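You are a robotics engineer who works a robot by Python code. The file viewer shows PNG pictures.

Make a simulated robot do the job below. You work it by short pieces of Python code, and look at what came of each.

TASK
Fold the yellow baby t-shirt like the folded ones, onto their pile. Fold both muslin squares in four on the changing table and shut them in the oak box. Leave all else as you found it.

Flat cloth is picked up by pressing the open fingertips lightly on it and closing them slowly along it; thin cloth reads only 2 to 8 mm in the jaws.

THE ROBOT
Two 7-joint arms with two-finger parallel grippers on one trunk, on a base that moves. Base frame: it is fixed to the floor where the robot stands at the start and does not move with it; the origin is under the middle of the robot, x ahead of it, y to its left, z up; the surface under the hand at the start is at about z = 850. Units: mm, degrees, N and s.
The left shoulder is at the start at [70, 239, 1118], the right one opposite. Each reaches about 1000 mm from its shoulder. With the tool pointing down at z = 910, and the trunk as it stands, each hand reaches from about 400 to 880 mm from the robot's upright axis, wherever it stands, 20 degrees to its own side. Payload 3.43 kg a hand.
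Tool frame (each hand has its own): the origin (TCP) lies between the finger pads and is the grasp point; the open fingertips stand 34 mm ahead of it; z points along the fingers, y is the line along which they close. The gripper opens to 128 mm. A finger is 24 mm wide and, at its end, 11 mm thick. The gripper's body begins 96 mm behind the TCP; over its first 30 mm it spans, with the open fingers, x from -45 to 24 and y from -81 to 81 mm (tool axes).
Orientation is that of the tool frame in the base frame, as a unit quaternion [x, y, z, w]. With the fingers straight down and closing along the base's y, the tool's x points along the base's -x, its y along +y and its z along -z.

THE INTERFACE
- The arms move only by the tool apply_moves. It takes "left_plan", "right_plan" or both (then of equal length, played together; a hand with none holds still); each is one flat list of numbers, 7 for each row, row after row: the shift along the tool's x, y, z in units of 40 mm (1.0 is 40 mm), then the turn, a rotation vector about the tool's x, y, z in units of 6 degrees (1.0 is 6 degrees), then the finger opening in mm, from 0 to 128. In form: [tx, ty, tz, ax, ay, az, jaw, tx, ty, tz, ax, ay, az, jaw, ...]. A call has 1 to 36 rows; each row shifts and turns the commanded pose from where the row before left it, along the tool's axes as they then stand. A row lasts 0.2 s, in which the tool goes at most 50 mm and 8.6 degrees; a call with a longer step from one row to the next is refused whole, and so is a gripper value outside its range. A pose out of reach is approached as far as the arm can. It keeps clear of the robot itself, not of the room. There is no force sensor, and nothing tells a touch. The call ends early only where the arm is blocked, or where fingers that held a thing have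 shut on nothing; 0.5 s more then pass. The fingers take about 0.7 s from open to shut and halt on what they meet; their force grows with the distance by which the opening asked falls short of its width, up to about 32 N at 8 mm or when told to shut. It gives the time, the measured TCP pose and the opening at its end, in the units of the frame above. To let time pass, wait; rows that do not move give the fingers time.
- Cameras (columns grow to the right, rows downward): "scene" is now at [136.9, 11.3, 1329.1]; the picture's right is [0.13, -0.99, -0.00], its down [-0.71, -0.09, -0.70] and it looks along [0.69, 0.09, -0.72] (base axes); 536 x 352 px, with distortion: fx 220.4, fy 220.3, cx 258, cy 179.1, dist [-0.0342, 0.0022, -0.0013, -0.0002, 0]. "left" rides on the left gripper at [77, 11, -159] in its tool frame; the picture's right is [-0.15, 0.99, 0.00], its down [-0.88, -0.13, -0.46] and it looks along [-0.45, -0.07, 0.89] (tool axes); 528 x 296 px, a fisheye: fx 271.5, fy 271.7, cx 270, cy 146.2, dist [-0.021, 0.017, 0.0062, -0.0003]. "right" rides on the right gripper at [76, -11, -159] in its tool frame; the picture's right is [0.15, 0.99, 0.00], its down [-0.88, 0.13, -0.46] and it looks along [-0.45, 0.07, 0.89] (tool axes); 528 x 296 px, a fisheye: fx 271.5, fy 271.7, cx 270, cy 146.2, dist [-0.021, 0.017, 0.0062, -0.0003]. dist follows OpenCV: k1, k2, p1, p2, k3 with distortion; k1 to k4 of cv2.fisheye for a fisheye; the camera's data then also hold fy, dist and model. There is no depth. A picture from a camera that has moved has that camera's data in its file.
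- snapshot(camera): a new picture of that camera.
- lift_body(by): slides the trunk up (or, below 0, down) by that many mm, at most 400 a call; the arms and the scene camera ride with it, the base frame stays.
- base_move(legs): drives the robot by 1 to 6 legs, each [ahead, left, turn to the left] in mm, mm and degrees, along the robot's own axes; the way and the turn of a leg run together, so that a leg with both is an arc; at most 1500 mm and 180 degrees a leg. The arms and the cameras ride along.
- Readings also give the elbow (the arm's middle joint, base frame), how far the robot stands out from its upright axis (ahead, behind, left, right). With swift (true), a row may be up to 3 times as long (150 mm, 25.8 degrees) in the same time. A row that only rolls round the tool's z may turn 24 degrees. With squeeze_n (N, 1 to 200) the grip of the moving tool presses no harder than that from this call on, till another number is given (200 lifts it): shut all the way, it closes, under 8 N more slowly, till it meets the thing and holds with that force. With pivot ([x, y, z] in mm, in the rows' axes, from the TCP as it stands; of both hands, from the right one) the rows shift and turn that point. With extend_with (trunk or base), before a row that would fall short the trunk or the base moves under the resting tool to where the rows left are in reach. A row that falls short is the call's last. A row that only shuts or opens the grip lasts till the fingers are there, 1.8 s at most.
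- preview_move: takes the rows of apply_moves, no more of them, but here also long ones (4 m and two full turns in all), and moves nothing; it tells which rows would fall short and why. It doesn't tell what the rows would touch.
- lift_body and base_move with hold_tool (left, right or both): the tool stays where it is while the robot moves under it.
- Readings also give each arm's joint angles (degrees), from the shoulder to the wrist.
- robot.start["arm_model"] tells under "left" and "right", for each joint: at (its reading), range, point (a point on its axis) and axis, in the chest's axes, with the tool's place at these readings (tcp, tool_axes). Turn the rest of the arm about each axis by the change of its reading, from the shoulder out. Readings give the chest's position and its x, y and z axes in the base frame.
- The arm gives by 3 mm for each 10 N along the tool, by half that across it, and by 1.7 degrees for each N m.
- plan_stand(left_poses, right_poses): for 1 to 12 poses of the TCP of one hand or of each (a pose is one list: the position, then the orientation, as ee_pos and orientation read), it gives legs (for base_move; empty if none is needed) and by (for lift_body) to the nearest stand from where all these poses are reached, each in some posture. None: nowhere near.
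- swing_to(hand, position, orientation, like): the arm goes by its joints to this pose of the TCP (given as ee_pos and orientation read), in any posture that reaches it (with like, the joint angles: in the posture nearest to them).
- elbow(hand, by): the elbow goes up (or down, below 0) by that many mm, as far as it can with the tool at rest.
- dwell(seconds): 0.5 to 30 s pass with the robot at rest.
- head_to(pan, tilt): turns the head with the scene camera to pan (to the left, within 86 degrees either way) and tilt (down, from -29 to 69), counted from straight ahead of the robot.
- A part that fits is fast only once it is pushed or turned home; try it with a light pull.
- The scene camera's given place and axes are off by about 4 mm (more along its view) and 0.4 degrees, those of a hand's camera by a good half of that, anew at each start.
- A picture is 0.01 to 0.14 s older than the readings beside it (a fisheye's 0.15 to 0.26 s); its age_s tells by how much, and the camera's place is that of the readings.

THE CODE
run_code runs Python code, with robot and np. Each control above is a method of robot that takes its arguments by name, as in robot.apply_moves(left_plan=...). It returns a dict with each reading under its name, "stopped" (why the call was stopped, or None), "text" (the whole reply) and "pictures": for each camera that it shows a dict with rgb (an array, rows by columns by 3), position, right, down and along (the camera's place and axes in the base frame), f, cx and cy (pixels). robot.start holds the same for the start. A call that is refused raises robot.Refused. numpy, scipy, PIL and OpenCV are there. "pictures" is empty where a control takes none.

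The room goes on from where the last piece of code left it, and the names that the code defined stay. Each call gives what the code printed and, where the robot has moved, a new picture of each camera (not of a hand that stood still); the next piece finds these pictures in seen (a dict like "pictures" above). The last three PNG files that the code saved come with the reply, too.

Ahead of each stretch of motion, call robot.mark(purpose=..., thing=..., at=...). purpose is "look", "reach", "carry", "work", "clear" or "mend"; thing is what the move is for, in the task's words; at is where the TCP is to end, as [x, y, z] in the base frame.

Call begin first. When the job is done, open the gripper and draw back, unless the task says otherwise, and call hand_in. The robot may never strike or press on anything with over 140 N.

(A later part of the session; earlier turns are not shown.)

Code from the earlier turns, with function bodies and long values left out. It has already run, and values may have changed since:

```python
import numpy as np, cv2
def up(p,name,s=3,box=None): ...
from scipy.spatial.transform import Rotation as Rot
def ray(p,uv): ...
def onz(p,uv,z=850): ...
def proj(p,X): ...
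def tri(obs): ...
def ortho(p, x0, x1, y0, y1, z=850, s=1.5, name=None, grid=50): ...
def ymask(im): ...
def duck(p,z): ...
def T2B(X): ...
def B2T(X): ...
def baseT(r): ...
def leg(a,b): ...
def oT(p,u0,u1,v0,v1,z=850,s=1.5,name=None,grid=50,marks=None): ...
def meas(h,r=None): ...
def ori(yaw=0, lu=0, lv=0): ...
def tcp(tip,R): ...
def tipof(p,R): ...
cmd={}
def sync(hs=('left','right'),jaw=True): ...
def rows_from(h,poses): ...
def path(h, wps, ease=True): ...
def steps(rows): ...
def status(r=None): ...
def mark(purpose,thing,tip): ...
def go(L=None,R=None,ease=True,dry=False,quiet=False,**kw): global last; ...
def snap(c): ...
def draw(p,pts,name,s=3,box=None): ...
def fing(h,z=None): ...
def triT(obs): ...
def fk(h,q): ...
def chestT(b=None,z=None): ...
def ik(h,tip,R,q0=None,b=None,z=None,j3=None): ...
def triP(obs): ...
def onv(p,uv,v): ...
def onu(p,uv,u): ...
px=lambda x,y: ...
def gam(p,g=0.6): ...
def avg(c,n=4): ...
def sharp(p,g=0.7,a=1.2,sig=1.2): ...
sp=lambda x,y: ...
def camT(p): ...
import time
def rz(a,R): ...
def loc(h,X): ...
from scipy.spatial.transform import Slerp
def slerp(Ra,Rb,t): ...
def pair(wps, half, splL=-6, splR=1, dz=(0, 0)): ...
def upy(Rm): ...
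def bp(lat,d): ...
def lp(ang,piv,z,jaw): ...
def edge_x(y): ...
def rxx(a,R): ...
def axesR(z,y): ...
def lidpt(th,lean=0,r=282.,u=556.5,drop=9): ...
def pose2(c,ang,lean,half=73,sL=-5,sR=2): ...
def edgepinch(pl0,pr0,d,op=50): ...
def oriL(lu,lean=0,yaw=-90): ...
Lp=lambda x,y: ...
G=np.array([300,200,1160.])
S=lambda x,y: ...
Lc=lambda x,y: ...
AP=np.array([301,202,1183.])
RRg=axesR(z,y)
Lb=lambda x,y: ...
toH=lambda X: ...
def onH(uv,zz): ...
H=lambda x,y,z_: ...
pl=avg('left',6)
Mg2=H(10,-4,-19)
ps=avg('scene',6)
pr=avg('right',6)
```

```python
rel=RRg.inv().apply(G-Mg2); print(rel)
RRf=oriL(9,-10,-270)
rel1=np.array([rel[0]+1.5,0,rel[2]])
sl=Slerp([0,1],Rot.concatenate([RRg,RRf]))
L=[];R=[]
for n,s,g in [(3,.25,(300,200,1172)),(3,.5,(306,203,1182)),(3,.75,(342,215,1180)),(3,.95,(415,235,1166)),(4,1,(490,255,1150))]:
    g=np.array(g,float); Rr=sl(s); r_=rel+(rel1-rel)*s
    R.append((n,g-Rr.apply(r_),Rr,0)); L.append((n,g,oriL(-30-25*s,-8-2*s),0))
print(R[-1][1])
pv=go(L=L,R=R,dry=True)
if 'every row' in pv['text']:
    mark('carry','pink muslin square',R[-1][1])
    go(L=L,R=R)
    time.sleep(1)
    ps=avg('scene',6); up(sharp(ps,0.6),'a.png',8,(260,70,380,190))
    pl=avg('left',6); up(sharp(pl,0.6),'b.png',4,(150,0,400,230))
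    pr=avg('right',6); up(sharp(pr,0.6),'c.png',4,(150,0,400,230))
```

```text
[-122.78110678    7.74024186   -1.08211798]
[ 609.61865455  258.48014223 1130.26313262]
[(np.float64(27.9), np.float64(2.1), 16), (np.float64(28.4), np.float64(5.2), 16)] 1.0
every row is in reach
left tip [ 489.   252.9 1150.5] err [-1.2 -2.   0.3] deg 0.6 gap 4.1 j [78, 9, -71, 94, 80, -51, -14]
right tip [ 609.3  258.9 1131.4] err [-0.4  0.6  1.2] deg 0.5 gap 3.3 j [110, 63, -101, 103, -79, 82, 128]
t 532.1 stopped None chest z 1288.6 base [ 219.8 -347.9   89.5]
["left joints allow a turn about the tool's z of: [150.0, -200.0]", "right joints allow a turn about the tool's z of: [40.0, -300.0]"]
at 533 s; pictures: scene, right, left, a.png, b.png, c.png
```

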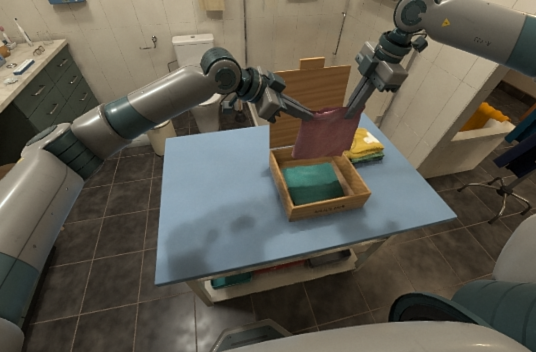

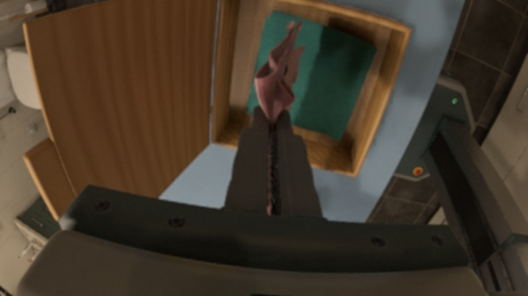

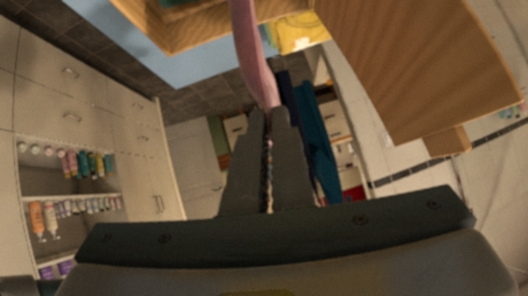

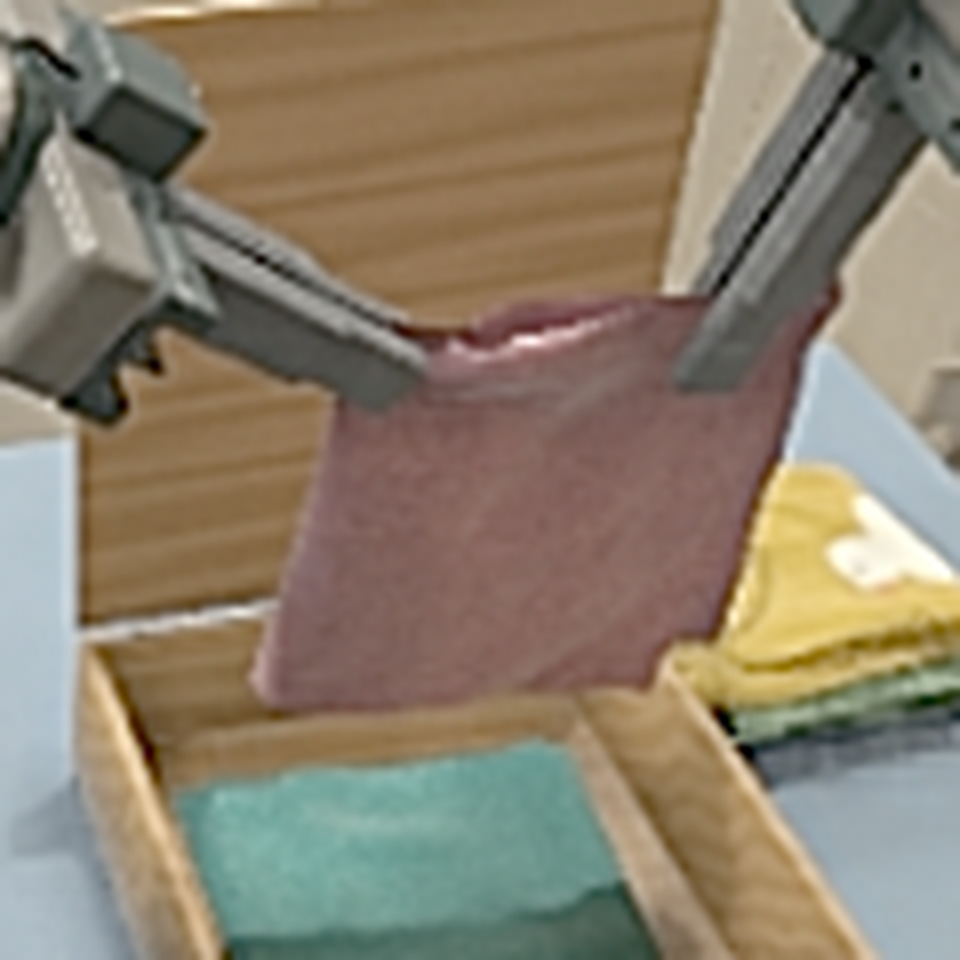

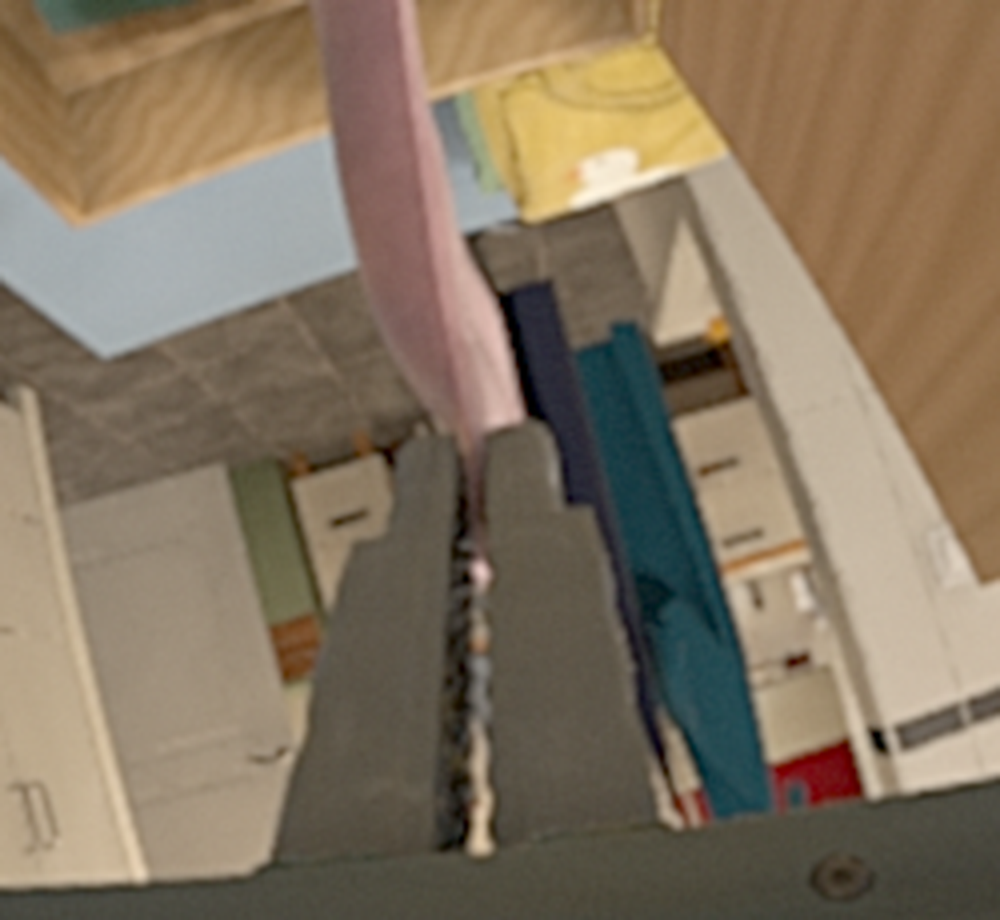

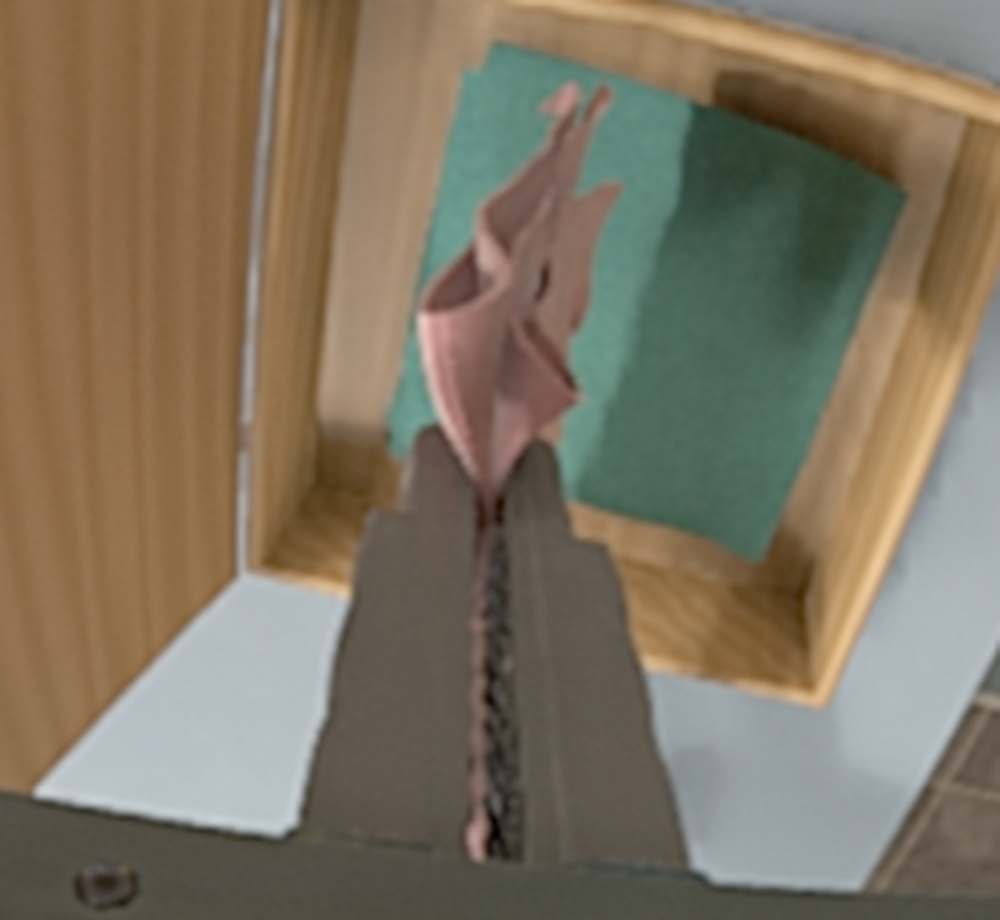

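```python
S=lambda x,y:(260+x/8-.5,70+y/8-.5)
for nm,a_,b_ in [('near corner',S(652,690),Lc(620,184)),('mid',S(718,636),Lc(608,88)),('far',S(722,625),Lc(575,84)),('near lobe',S(815,325),Lc(578,397)),('far lobe',S(838,287),Lc(422,315))]:
    print(nm,triP([(ps,a_),(pr,b_)]))
for nm,a_,v in [('TL',S(385,325),254),('top mid',S(580,300),255),('BL',S(268,708),252),('BL2',S(250,678),255),('B mid',S(480,700),250),('L mid',S(310,520),255)]:
    print(nm,onv(ps,a_,v).round())
up(sharp(avg('right',10),0.5,1.5,1.0),'b.png',9,(235,5,325,135))
```

```text
near corner (array([635.2, 247.2, 975.2]), [array([-0.4, -0.3]), array([ 1.2, -0.6])])
mid (array([666.3, 256.6, 990.7]), [array([-0.2, -0.1]), array([ 0.5, -0.3])])
far (array([668. , 263.5, 992.7]), [array([-1. , -0.6]), array([ 2.9, -1.6])])
near lobe (array([ 640.6,  243.5, 1151.8]), [array([-0., -0.]), array([ 0.2, -0.1])])
far lobe (array([ 655. ,  264.6, 1156.4]), [array([-1.6, -1.4]), array([ 8.8, -4.7])])
TL [[ 484.  254. 1166.]]
top mid [[ 554.  255. 1165.]]
BL [[465. 252. 994.]]
BL2 [[ 457.  255. 1010.]]
B mid [[559. 250. 981.]]
L mid [[ 470.  255. 1086.]]
at 533 s; pictures: b.png
```

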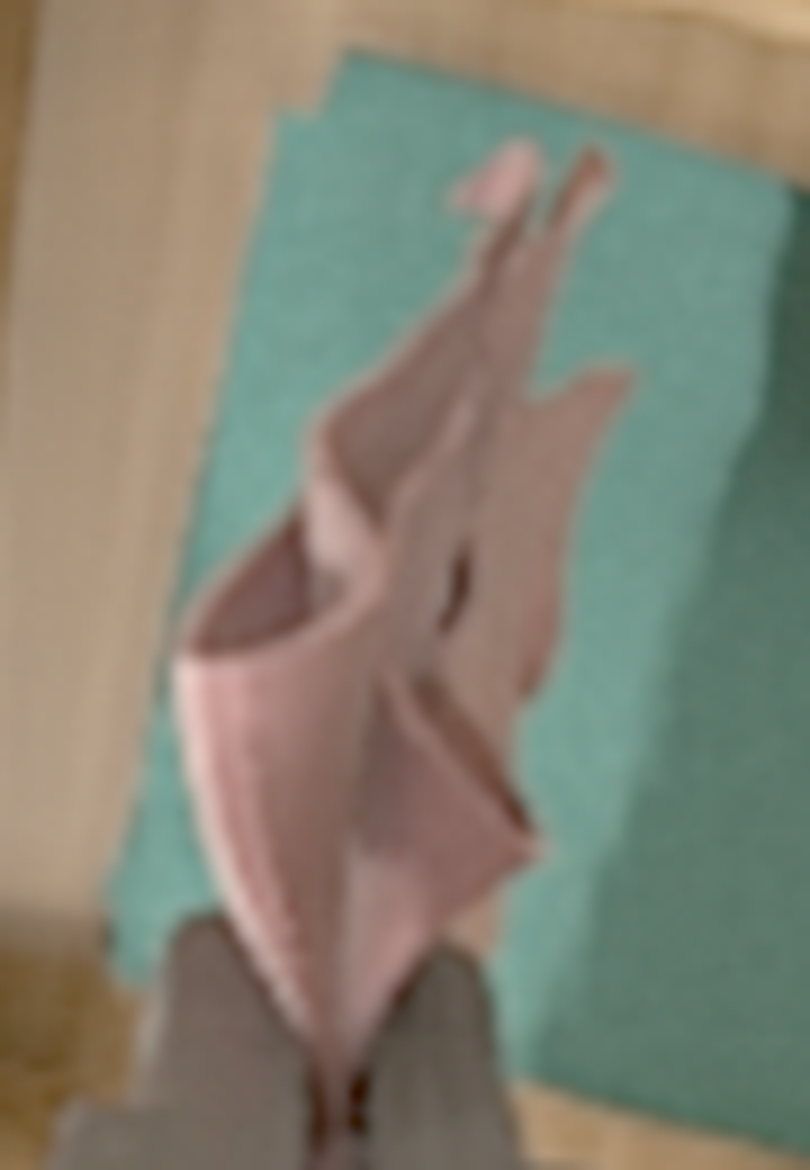

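```python
W=[(4,328,1070,-18,-54,-12),(3,345,1027,-20,-52,-14),(2,328,1008,-22,-50,-15),(3,297,980,-25,-48,-16),(4,240,925,-29,-43,-18),(3,201,892,-31,-38,-20),(2,188,882,-32,-36,-20)]
rel2=rel1+[-1.5,0,0]
L=[];R=[]
for n,v,z_,ln,lu,ll in W:
    Rr=oriL(9,ln,-270); p=np.array([603,v,z_],float)
    R.append((n,p,Rr,0)); L.append((n,p+Rr.apply(rel2)+[0,3,-1],oriL(lu,ll),0))
print(L[-1][1])
pv=go(L=L,R=R,dry=True)
if 'every row' in pv['text']:
    mark('carry','pink muslin square',R[-1][1])
    go(L=L,R=R)
    ps=avg('scene',4); up(sharp(ps,0.7),'a.png',8,(260,110,380,230))
    pl=avg('left',4); up(sharp(pl,0.6),'b.png',2.5)
    pr=avg('right',4); up(sharp(pr,0.6),'c.png',2.5)
```

```text
[481.89981293 180.2553612  898.19501648]
[(np.float64(30.9), np.float64(1.8), 21), (np.float64(30.1), np.float64(2.0), 21)] 1.0
every row is in reach
left tip [482.6 176.6 899.7] err [ 0.5 -3.4  1.5] deg 0.6 gap 4.1 j [62, 5, -87, 102, 41, -61, 3]
right tip [602.7 186.5 884.5] err [-0.3 -1.3  2.5] deg 0.3 gap 3.7 j [80, 77, -111, 127, -141, 44, 159]
t 537.2 stopped None chest z 1287.6 base [ 219.8 -347.9   89.5]
["left joints allow a turn about the tool's z of: [280.0, -140.0]", "right joints allow a turn about the tool's z of: [10.0, -340.0]"]
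at 537 s; pictures: scene, right, left, a.png, b.png, c.png
```

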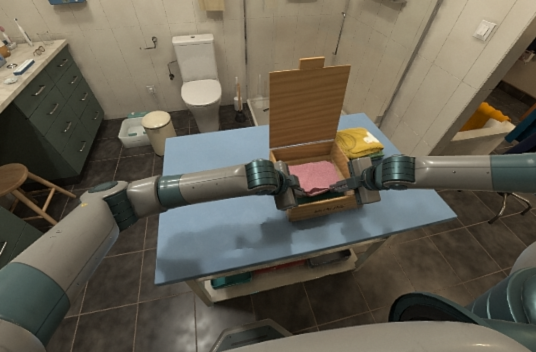

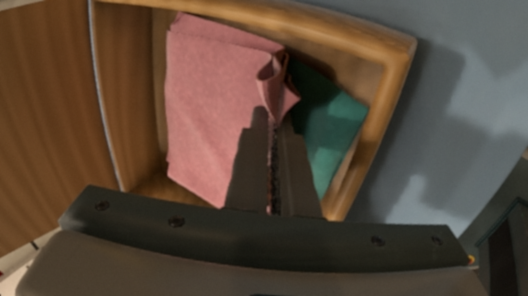

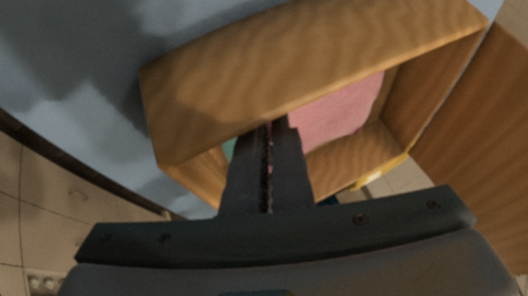

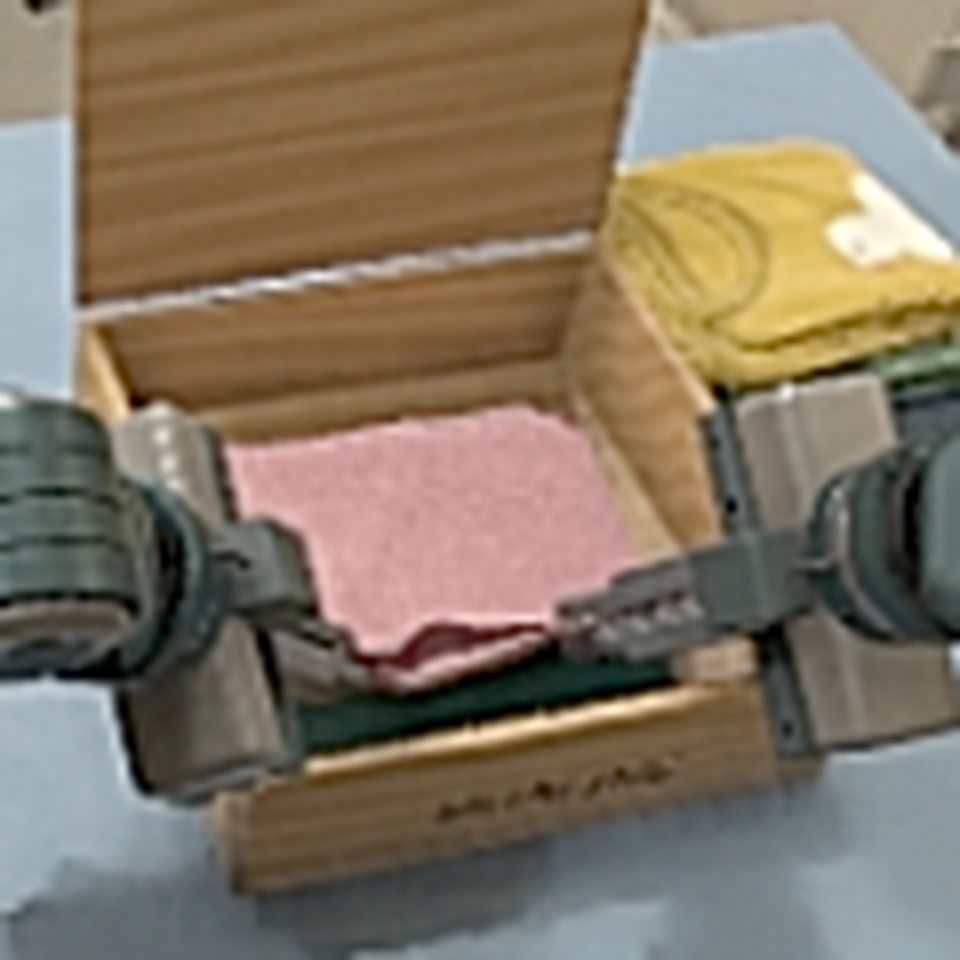

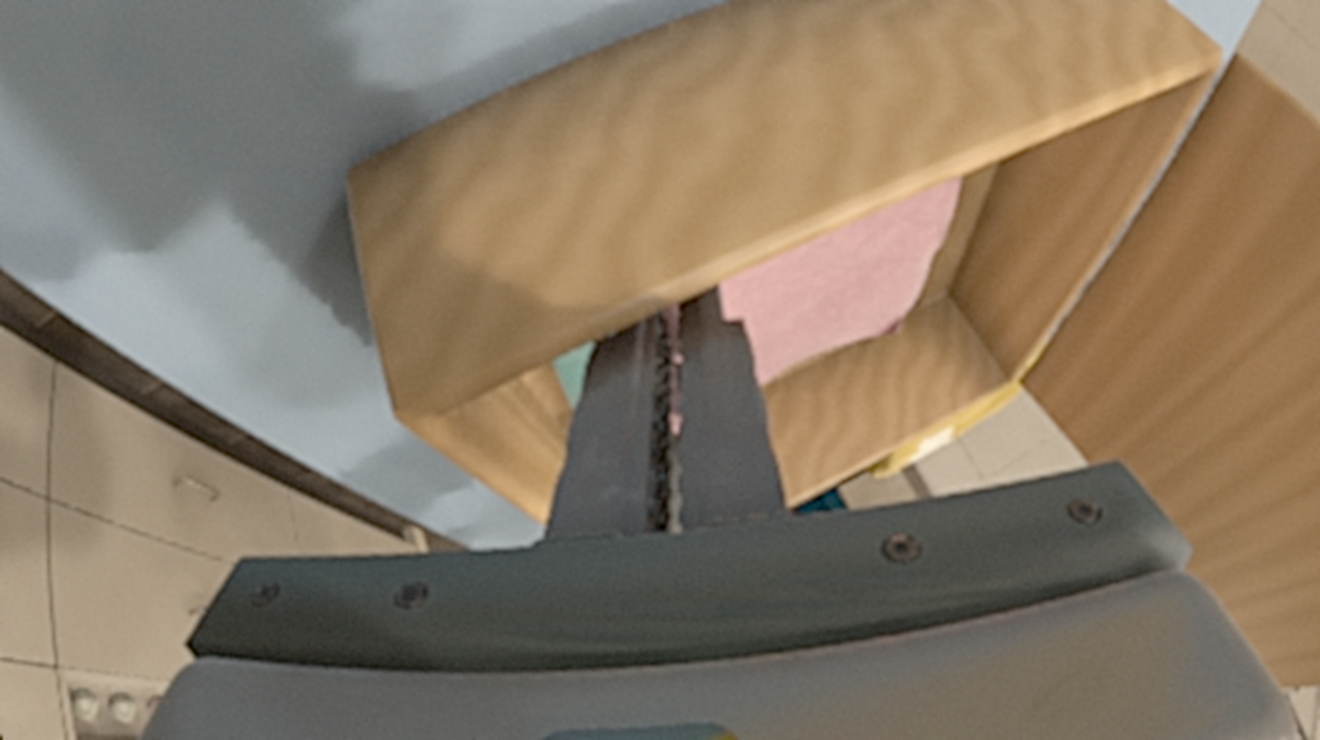

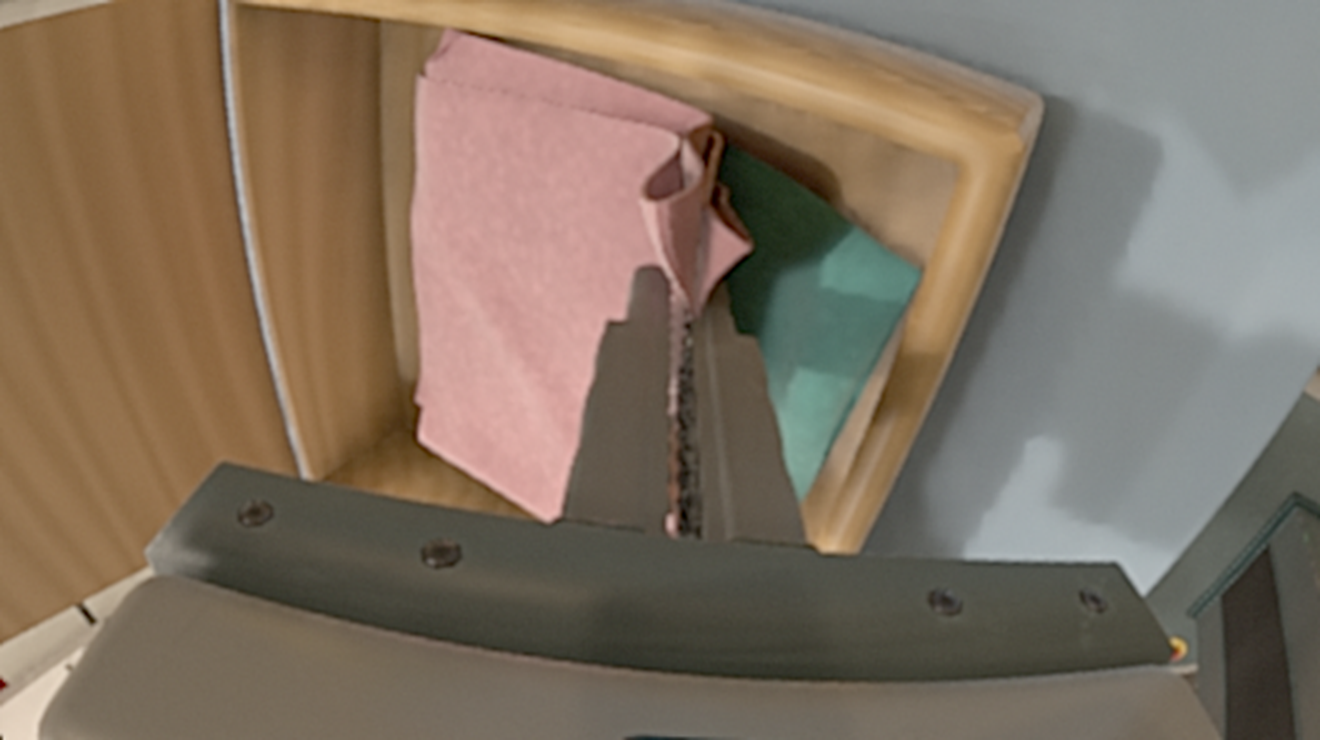

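```python
mark('clear','pink muslin square',[612,165,1000])
Rl=cmd['left'][1]; Rr=cmd['right'][1]; tl=tipof(*cmd['left'][:2]); tr=tipof(*cmd['right'][:2])
zl=Rl.apply([0,0,1]); zr=Rr.apply([0,0,1])
tl1=tl+6*upy(Rl); tr1=tr+9*upy(Rr)
L=[(3,tl1,None,20),(5,tl1-45*zl+[0,0,2],None,20),(4,np.array([425,160,990.]),oriL(-34,-14),26)]
R=[(3,tr1,None,22),(5,tr1-52*zr+[0,0,1],None,22),(4,np.array([612,165,1000.]),oriL(8,-22,-258),34)]
go(L=L,R=R)
time.sleep(1)
ps=avg('scene',6); up(sharp(ps,0.7),'a.png',8,(260,110,380,230))
pl=avg('left',4); up(sharp(pl,0.6),'b.png',2.5)
pr=avg('right',4); up(sharp(pr,0.6),'c.png',2.5)
```

```text
left tip [424.1 156.9 990.6] err [-1.1 -2.9  0.6] deg 0.6 gap 25.9 j [70, 11, -81, 114, 55, -70, 7]
right tip [ 611.9  164.6 1001.3] err [-0.2 -0.2  1.4] deg 0.4 gap 33.7 j [94, 81, -101, 131, -107, 64, 130]
t 540.3 stopped None chest z 1289.0 base [ 219.8 -347.9   89.5]
["left joints allow a turn about the tool's z of: [310.0, -200.0]", "right joints allow a turn about the tool's z of: [40.0, -300.0]"]
at 540 s; pictures: scene, right, left, a.png, b.png, c.png
```

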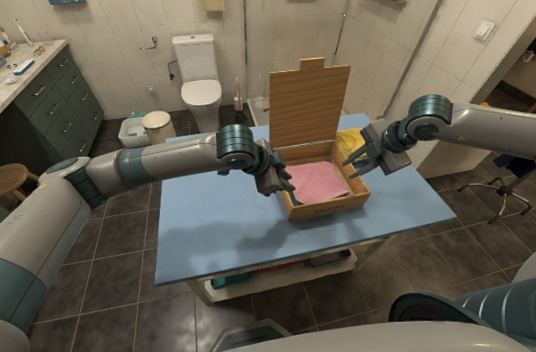

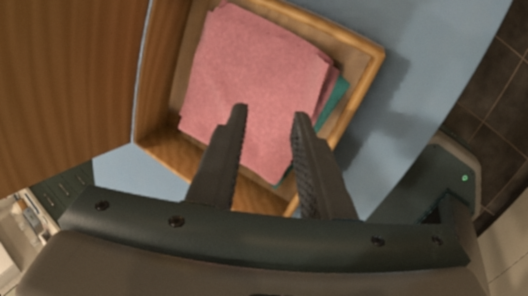

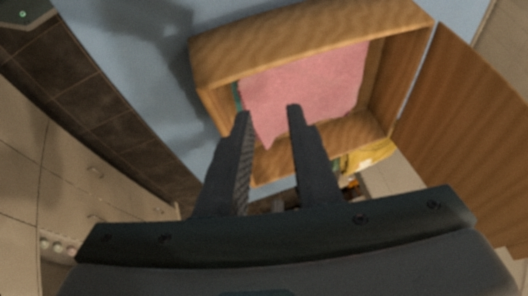

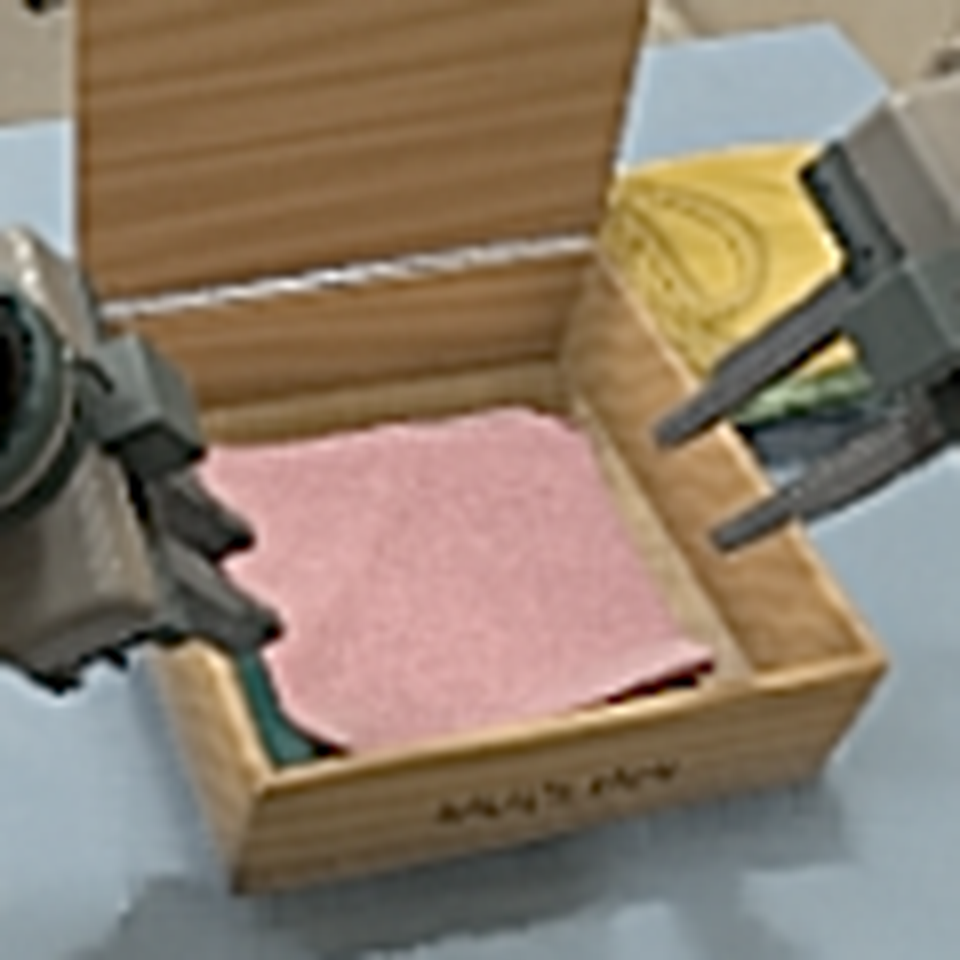

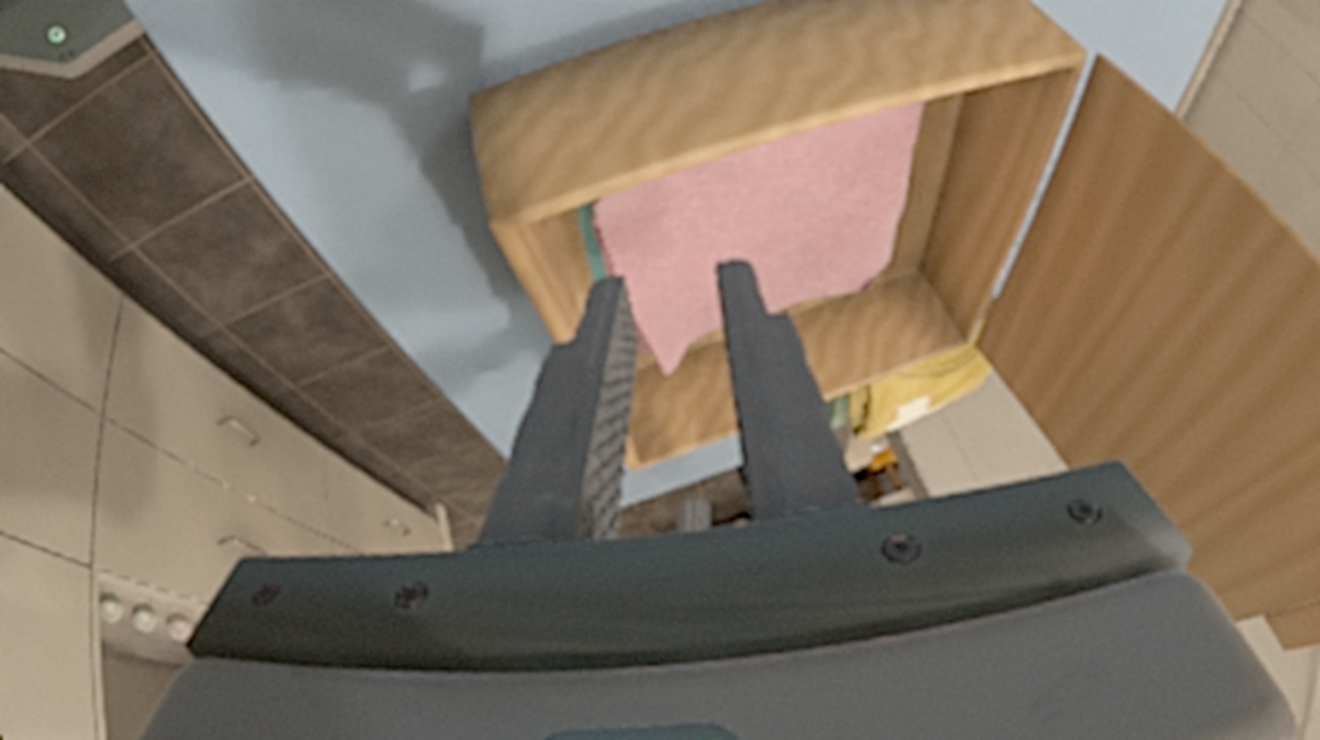

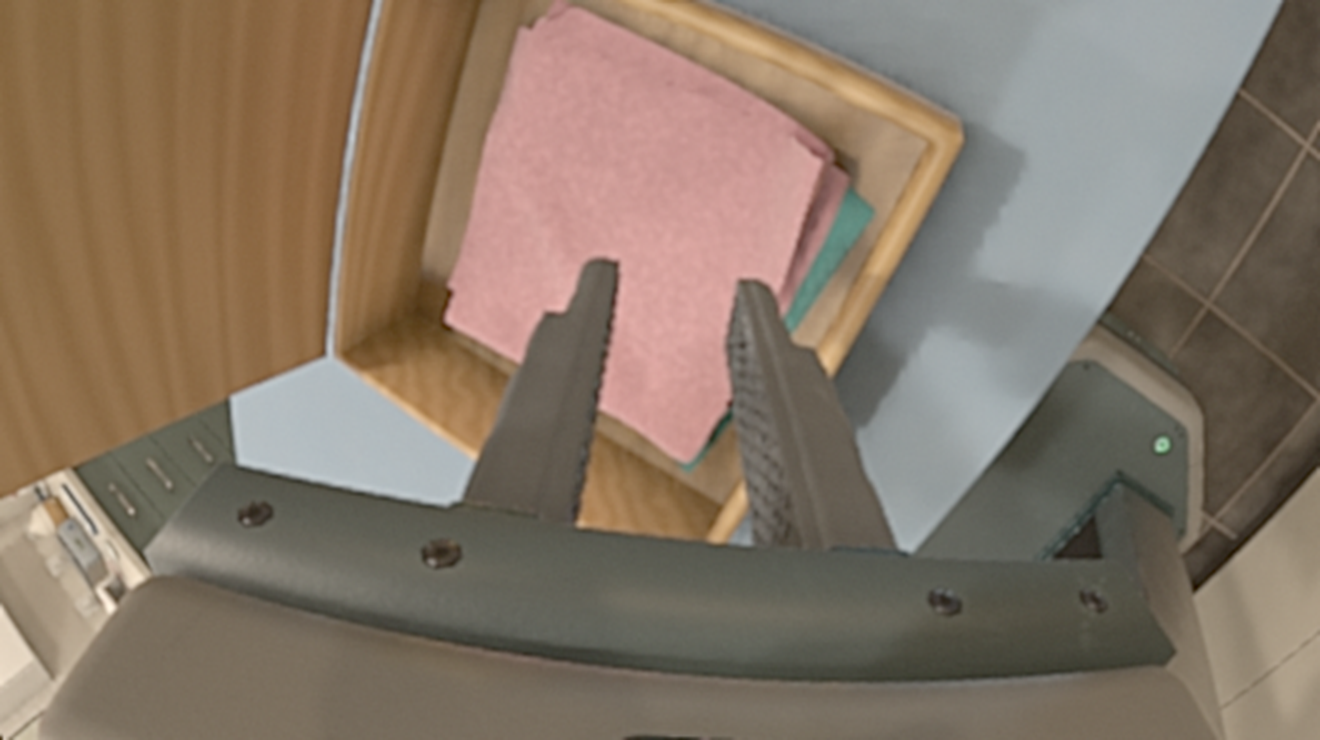

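```python
ps=avg('scene',10); pl=avg('left',10); pr=avg('right',10)
S=lambda x,y:(260+x/8-.5,110+y/8-.5); F=lambda x,y:(x/2.5-.5,y/2.5-.5)
print(triP([(ps,S(715,660)),(pl,F(667,376)),(pr,F(824,160))]))
print(triP([(ps,S(712,676)),(pr,F(848,176))]))
print(triP([(ps,S(515,407)),(pr,F(522,28))]))
print(triP([(ps,S(575,415)),(pl,F(868,290)),(pr,F(562,3))]))
oT(sharp(pr,0.6),400,710,90,400,z=868,s=3,name='a.png')
up(sharp(pr,0.55,1.5,1.0),'b.png',10,(280,25,370,115))
up(sharp(ps,0.55,1.5,1.0),'c.png',14,(285,165,365,215))
```

```text
(array([648.1, 153.8, 890.7]), [array([ 0. , -0.6]), array([-0.1, -0.7]), array([1.7, 0.7])])
(array([644.9, 144.9, 886.6]), [array([0.4, 0.3]), array([-1.3,  0.1])])
(array([640.8, 336. , 864.9]), [array([-0.1, -0.4]), array([1.2, 0.1])])
(array([662.2, 313.6, 873.2]), [array([0.2, 0.3]), array([ 0.3, -0. ]), array([-0.5,  0.1])])
at 540 s; pictures: a.png, b.png, c.png
```

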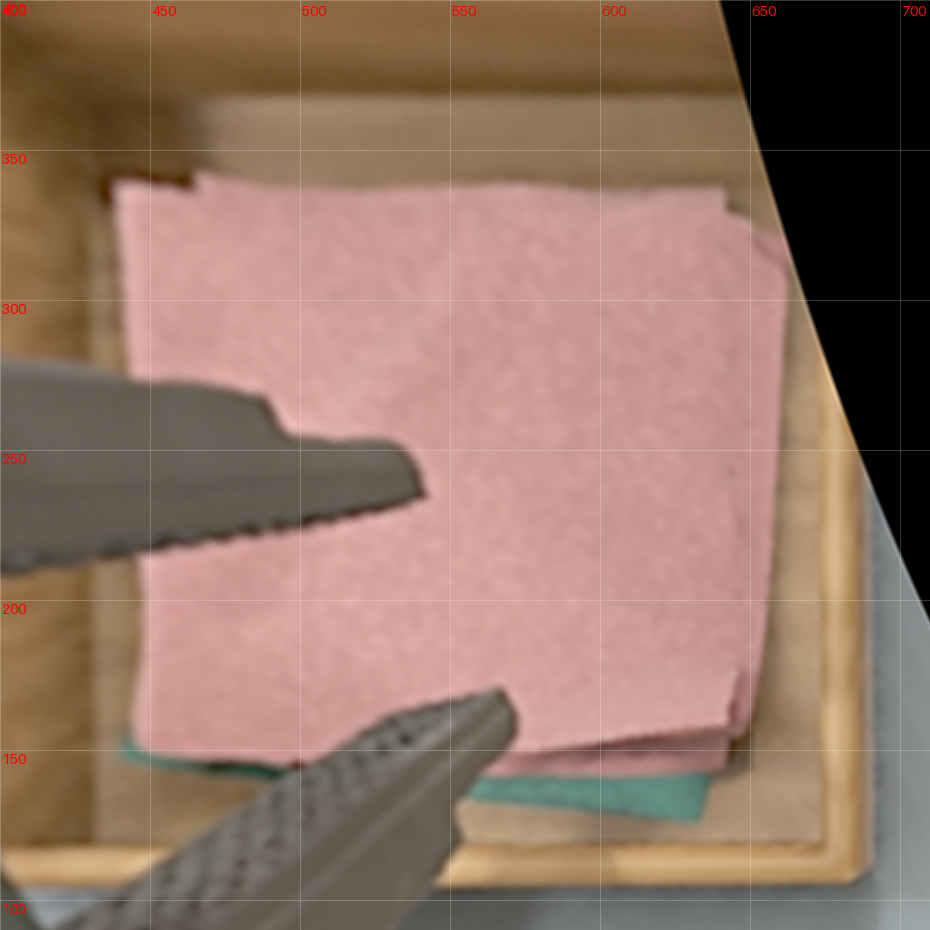

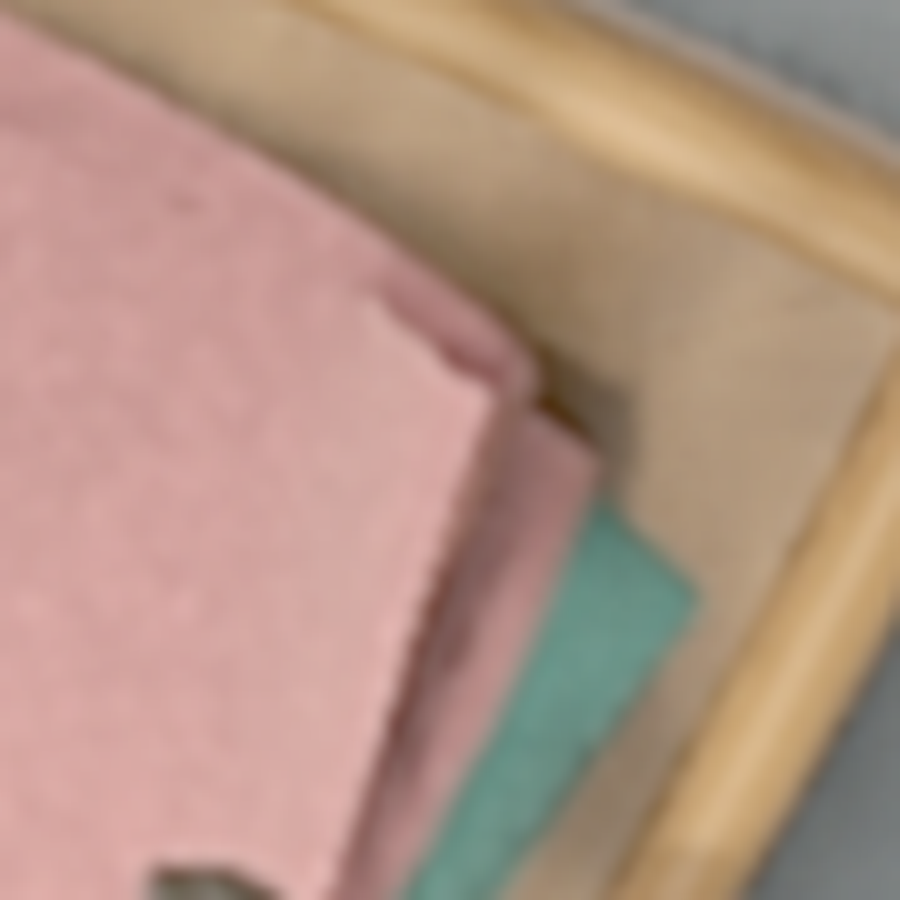

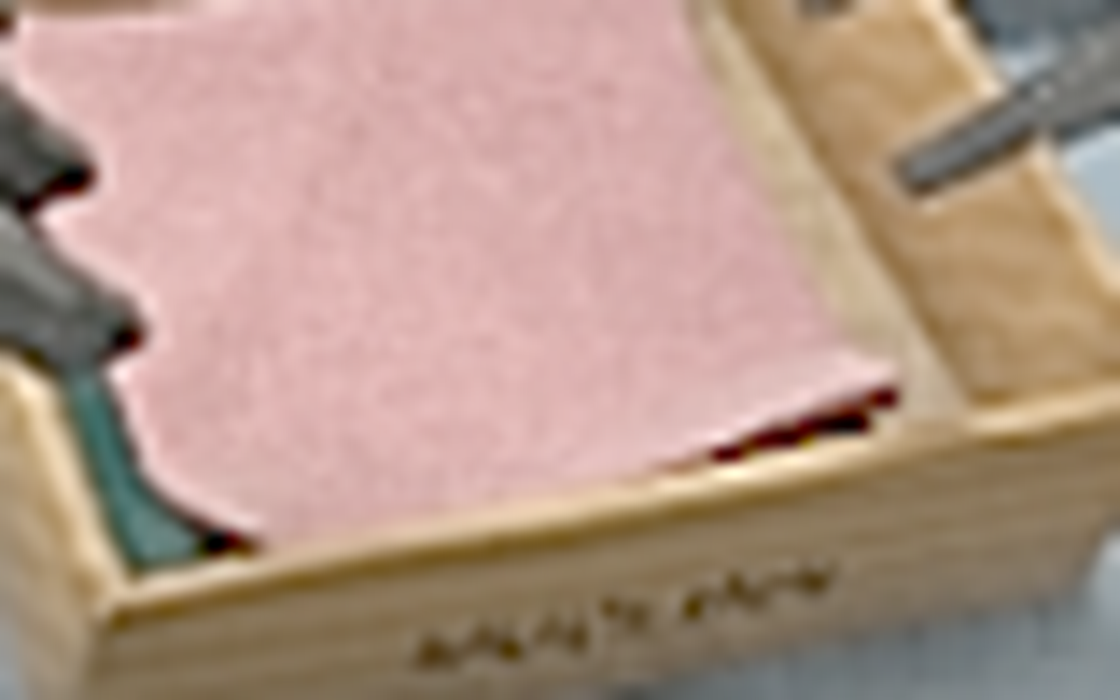

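```python
HV=370
Rt=ori(-180,0,-15); zt=Rt.apply([0,0,1]); g=lidpt(101.5,-15); print(g,zt)
pre=g-48*zt
R=[(6,np.array([590,225,1130.]),oriL(4,-19,-222),70),(5,np.array([562,345,1248.]),ori(-186,0,-16),104),(4,pre,Rt,108)]
L=[(6,np.array([345,140,1020.]),oriL(-24,-12),40),(9,np.array([230,110,1040.]),oriL(-10,-10),60)]
pv=go(L=L,R=R,dry=True)
if 'every row' in pv['text']:
    mark('reach','oak box lid',g)
    go(L=L,R=R)
    ps=avg('scene',6); up(sharp(ps,0.7),'a.png',8,(255,20,375,140))
    pr=avg('right',6); up(sharp(pr,0.6),'b.png',2.5)
```

```text
[ 556.5         431.78995493 1203.54733046] [ 0.          0.25881905 -0.96592583]
[(np.float64(18.6), np.float64(1.7), 15), (np.float64(40.8), np.float64(7.2), 15)] 1.0
every row is in reach
left tip [ 228.5  108.3 1040. ] err [-1.7 -1.6  0. ] deg 0.5 gap 59.9 j [83, 22, -80, 131, 77, -93, 16]
right tip [ 554.9  420.2 1250. ] err [-1.8  1.   0.1] deg 0.4 gap 106.6 j [113, 37, -96, 69, -84, 91, 31]
t 543.7 stopped None chest z 1289.2 base [ 219.8 -347.9   89.5]
["left joints allow a turn about the tool's z of: [190.0, -160.0]", "right joints allow a turn about the tool's z of: [140.0, -200.0]"]
at 544 s; pictures: scene, right, left, a.png, b.png
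```

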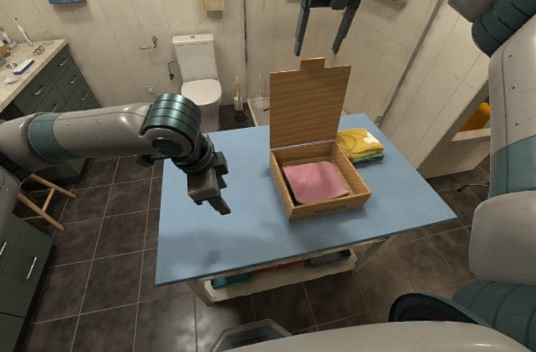

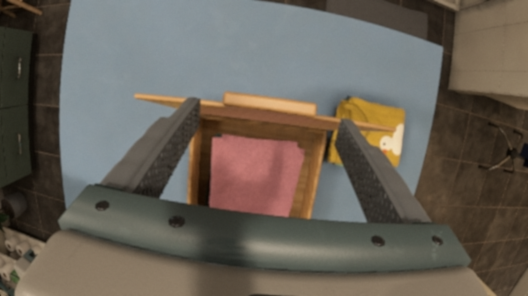

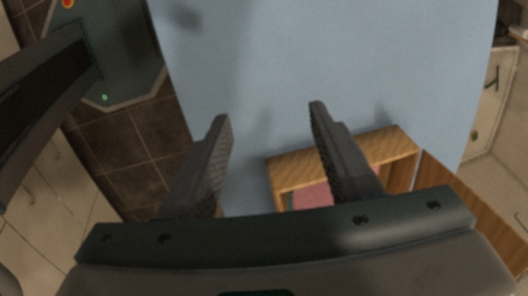

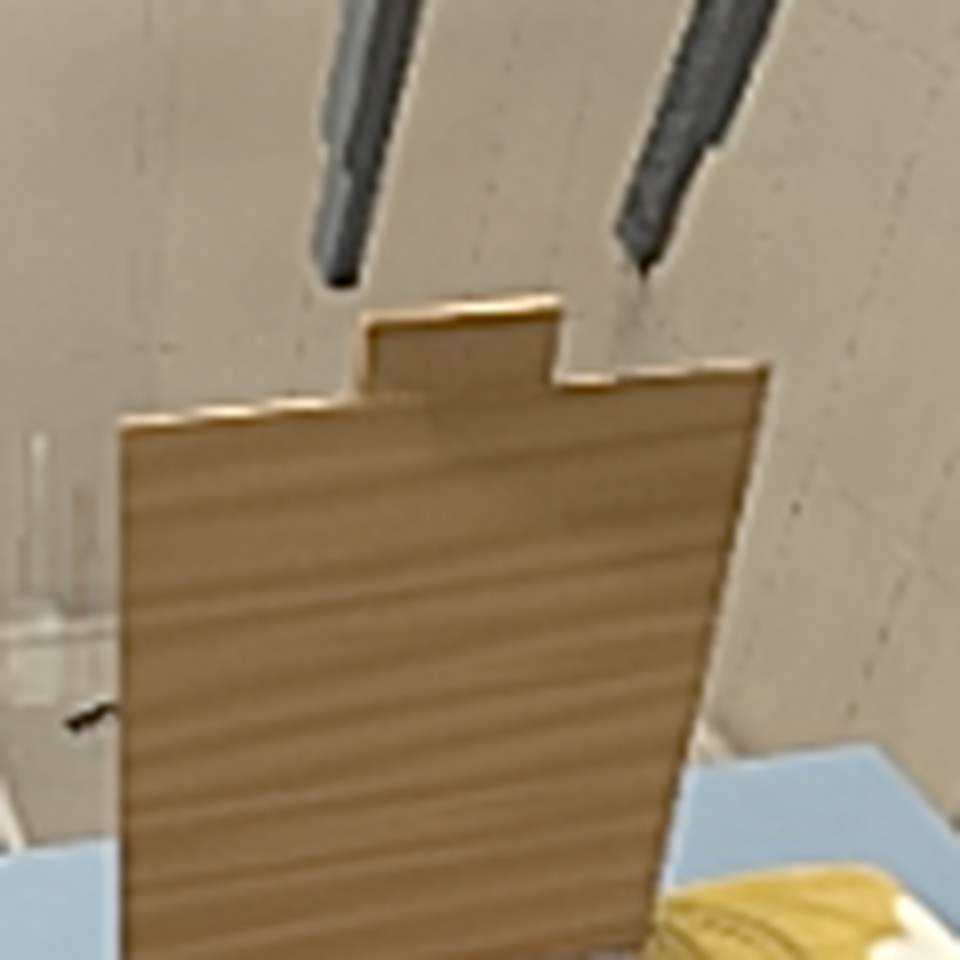

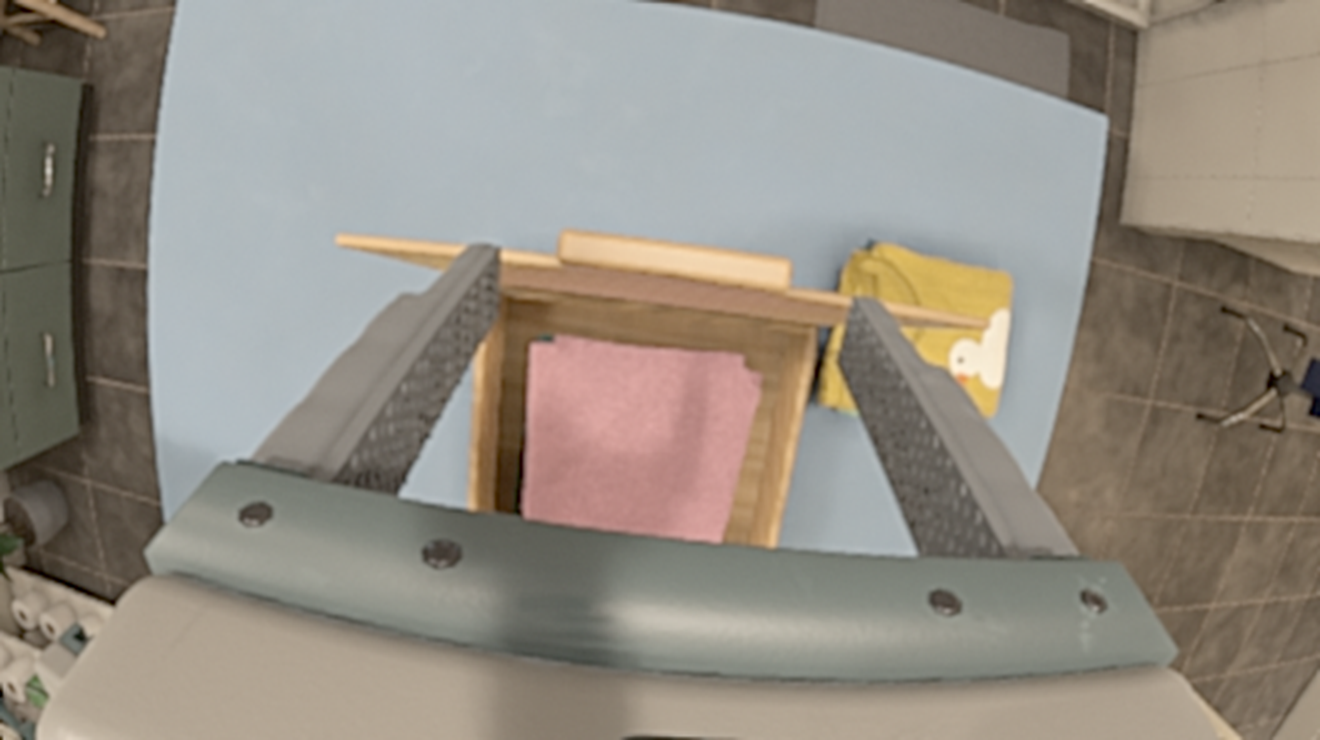

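```python
S=lambda x,y:(255+x/8-.5,20+y/8-.5)
for nm,a_,b_ in [('tab L front',S(364,322),F(558,262)),('tab R front',S(562,306),F(790,289)),('tab L back',S(362,312),F(562,230)),('tab R back',S(555,295),F(791,260)),('lid L',S(119,424),F(335,241)),('lid R',S(772,366),F(990,324))]:
    X,e=triP([(ps,a_),(pr,b_)]); print(nm,X,np.round(e,1).tolist(),'r',np.hypot(X[1]-372,X[2]-936.5).round(1),'th',np.degrees(np.arctan2(X[2]-936.5,372-X[1])).round(1))
oT(sharp(pr,0.6),400,710,150,420,z=934,s=3,name='a.png')
```

```text
tab L front [ 513.5  425.3 1224.3] [[-0.1, -0.0], [0.3, 0.2]] r 292.7 th 100.5
tab R front [ 594.2  427.5 1223.1] [[0.1, 0.0], [-0.2, -0.1]] r 291.9 th 101.0
tab L back [ 514.9  435.8 1224.1] [[-0.7, -0.1], [1.9, 1.2]] r 294.6 th 102.5
tab R back [ 594.1  437.1 1223.3] [[-0.4, 0.1], [1.1, 0.7]] r 294.1 th 102.8
lid L [ 418.2  421.  1198.5] [[-0.8, -0.4], [2.1, 1.1]] r 266.5 th 100.6
lid R [ 691.5  425.5 1194.5] [[0.3, -0.1], [-0.6, -0.4]] r 263.5 th 101.7
at 544 s; pictures: a.png
```

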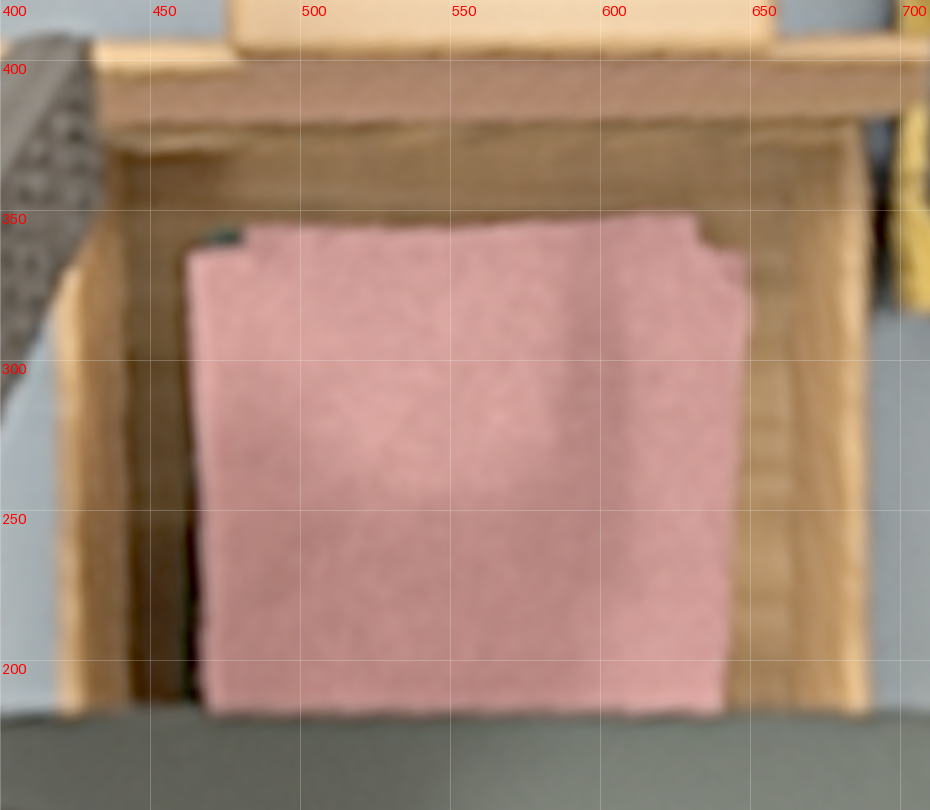

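```python
HV=372
g=lidpt(101,-15,u=555); print(g)
mark('reach','oak box lid',g)
go(R=[(4,g,Rt,98)],quiet=True)
go(R=[(1,None,None,60)],ease=False,squeeze_n=16)
ps=avg('scene',4); up(sharp(ps,0.7),'a.png',10,(270,20,360,110))
pr=avg('right',4); up(sharp(pr,0.6),'b.png',2.5)
```

```text
[ 555.          431.36860315 1204.05310631]
["right joints allow a turn about the tool's z of: [140.0, -200.0]"]
left tip [ 228.5  108.4 1039.8] err [-1.7 -1.5 -0.2] deg 0.5 gap 59.9 j [83, 22, -80, 131, 77, -93, 16]
right tip [ 553.6  432.1 1204.8] err [-1.3  0.8  0.8] deg 0.2 gap 79.9 j [109, 38, -96, 70, -86, 88, 32]
t 546.2 stopped None chest z 1289.3 base [ 219.8 -347.9   89.5]
["right joints allow a turn about the tool's z of: [140.0, -200.0]"]
at 546 s; pictures: scene, right, a.png, b.png
```

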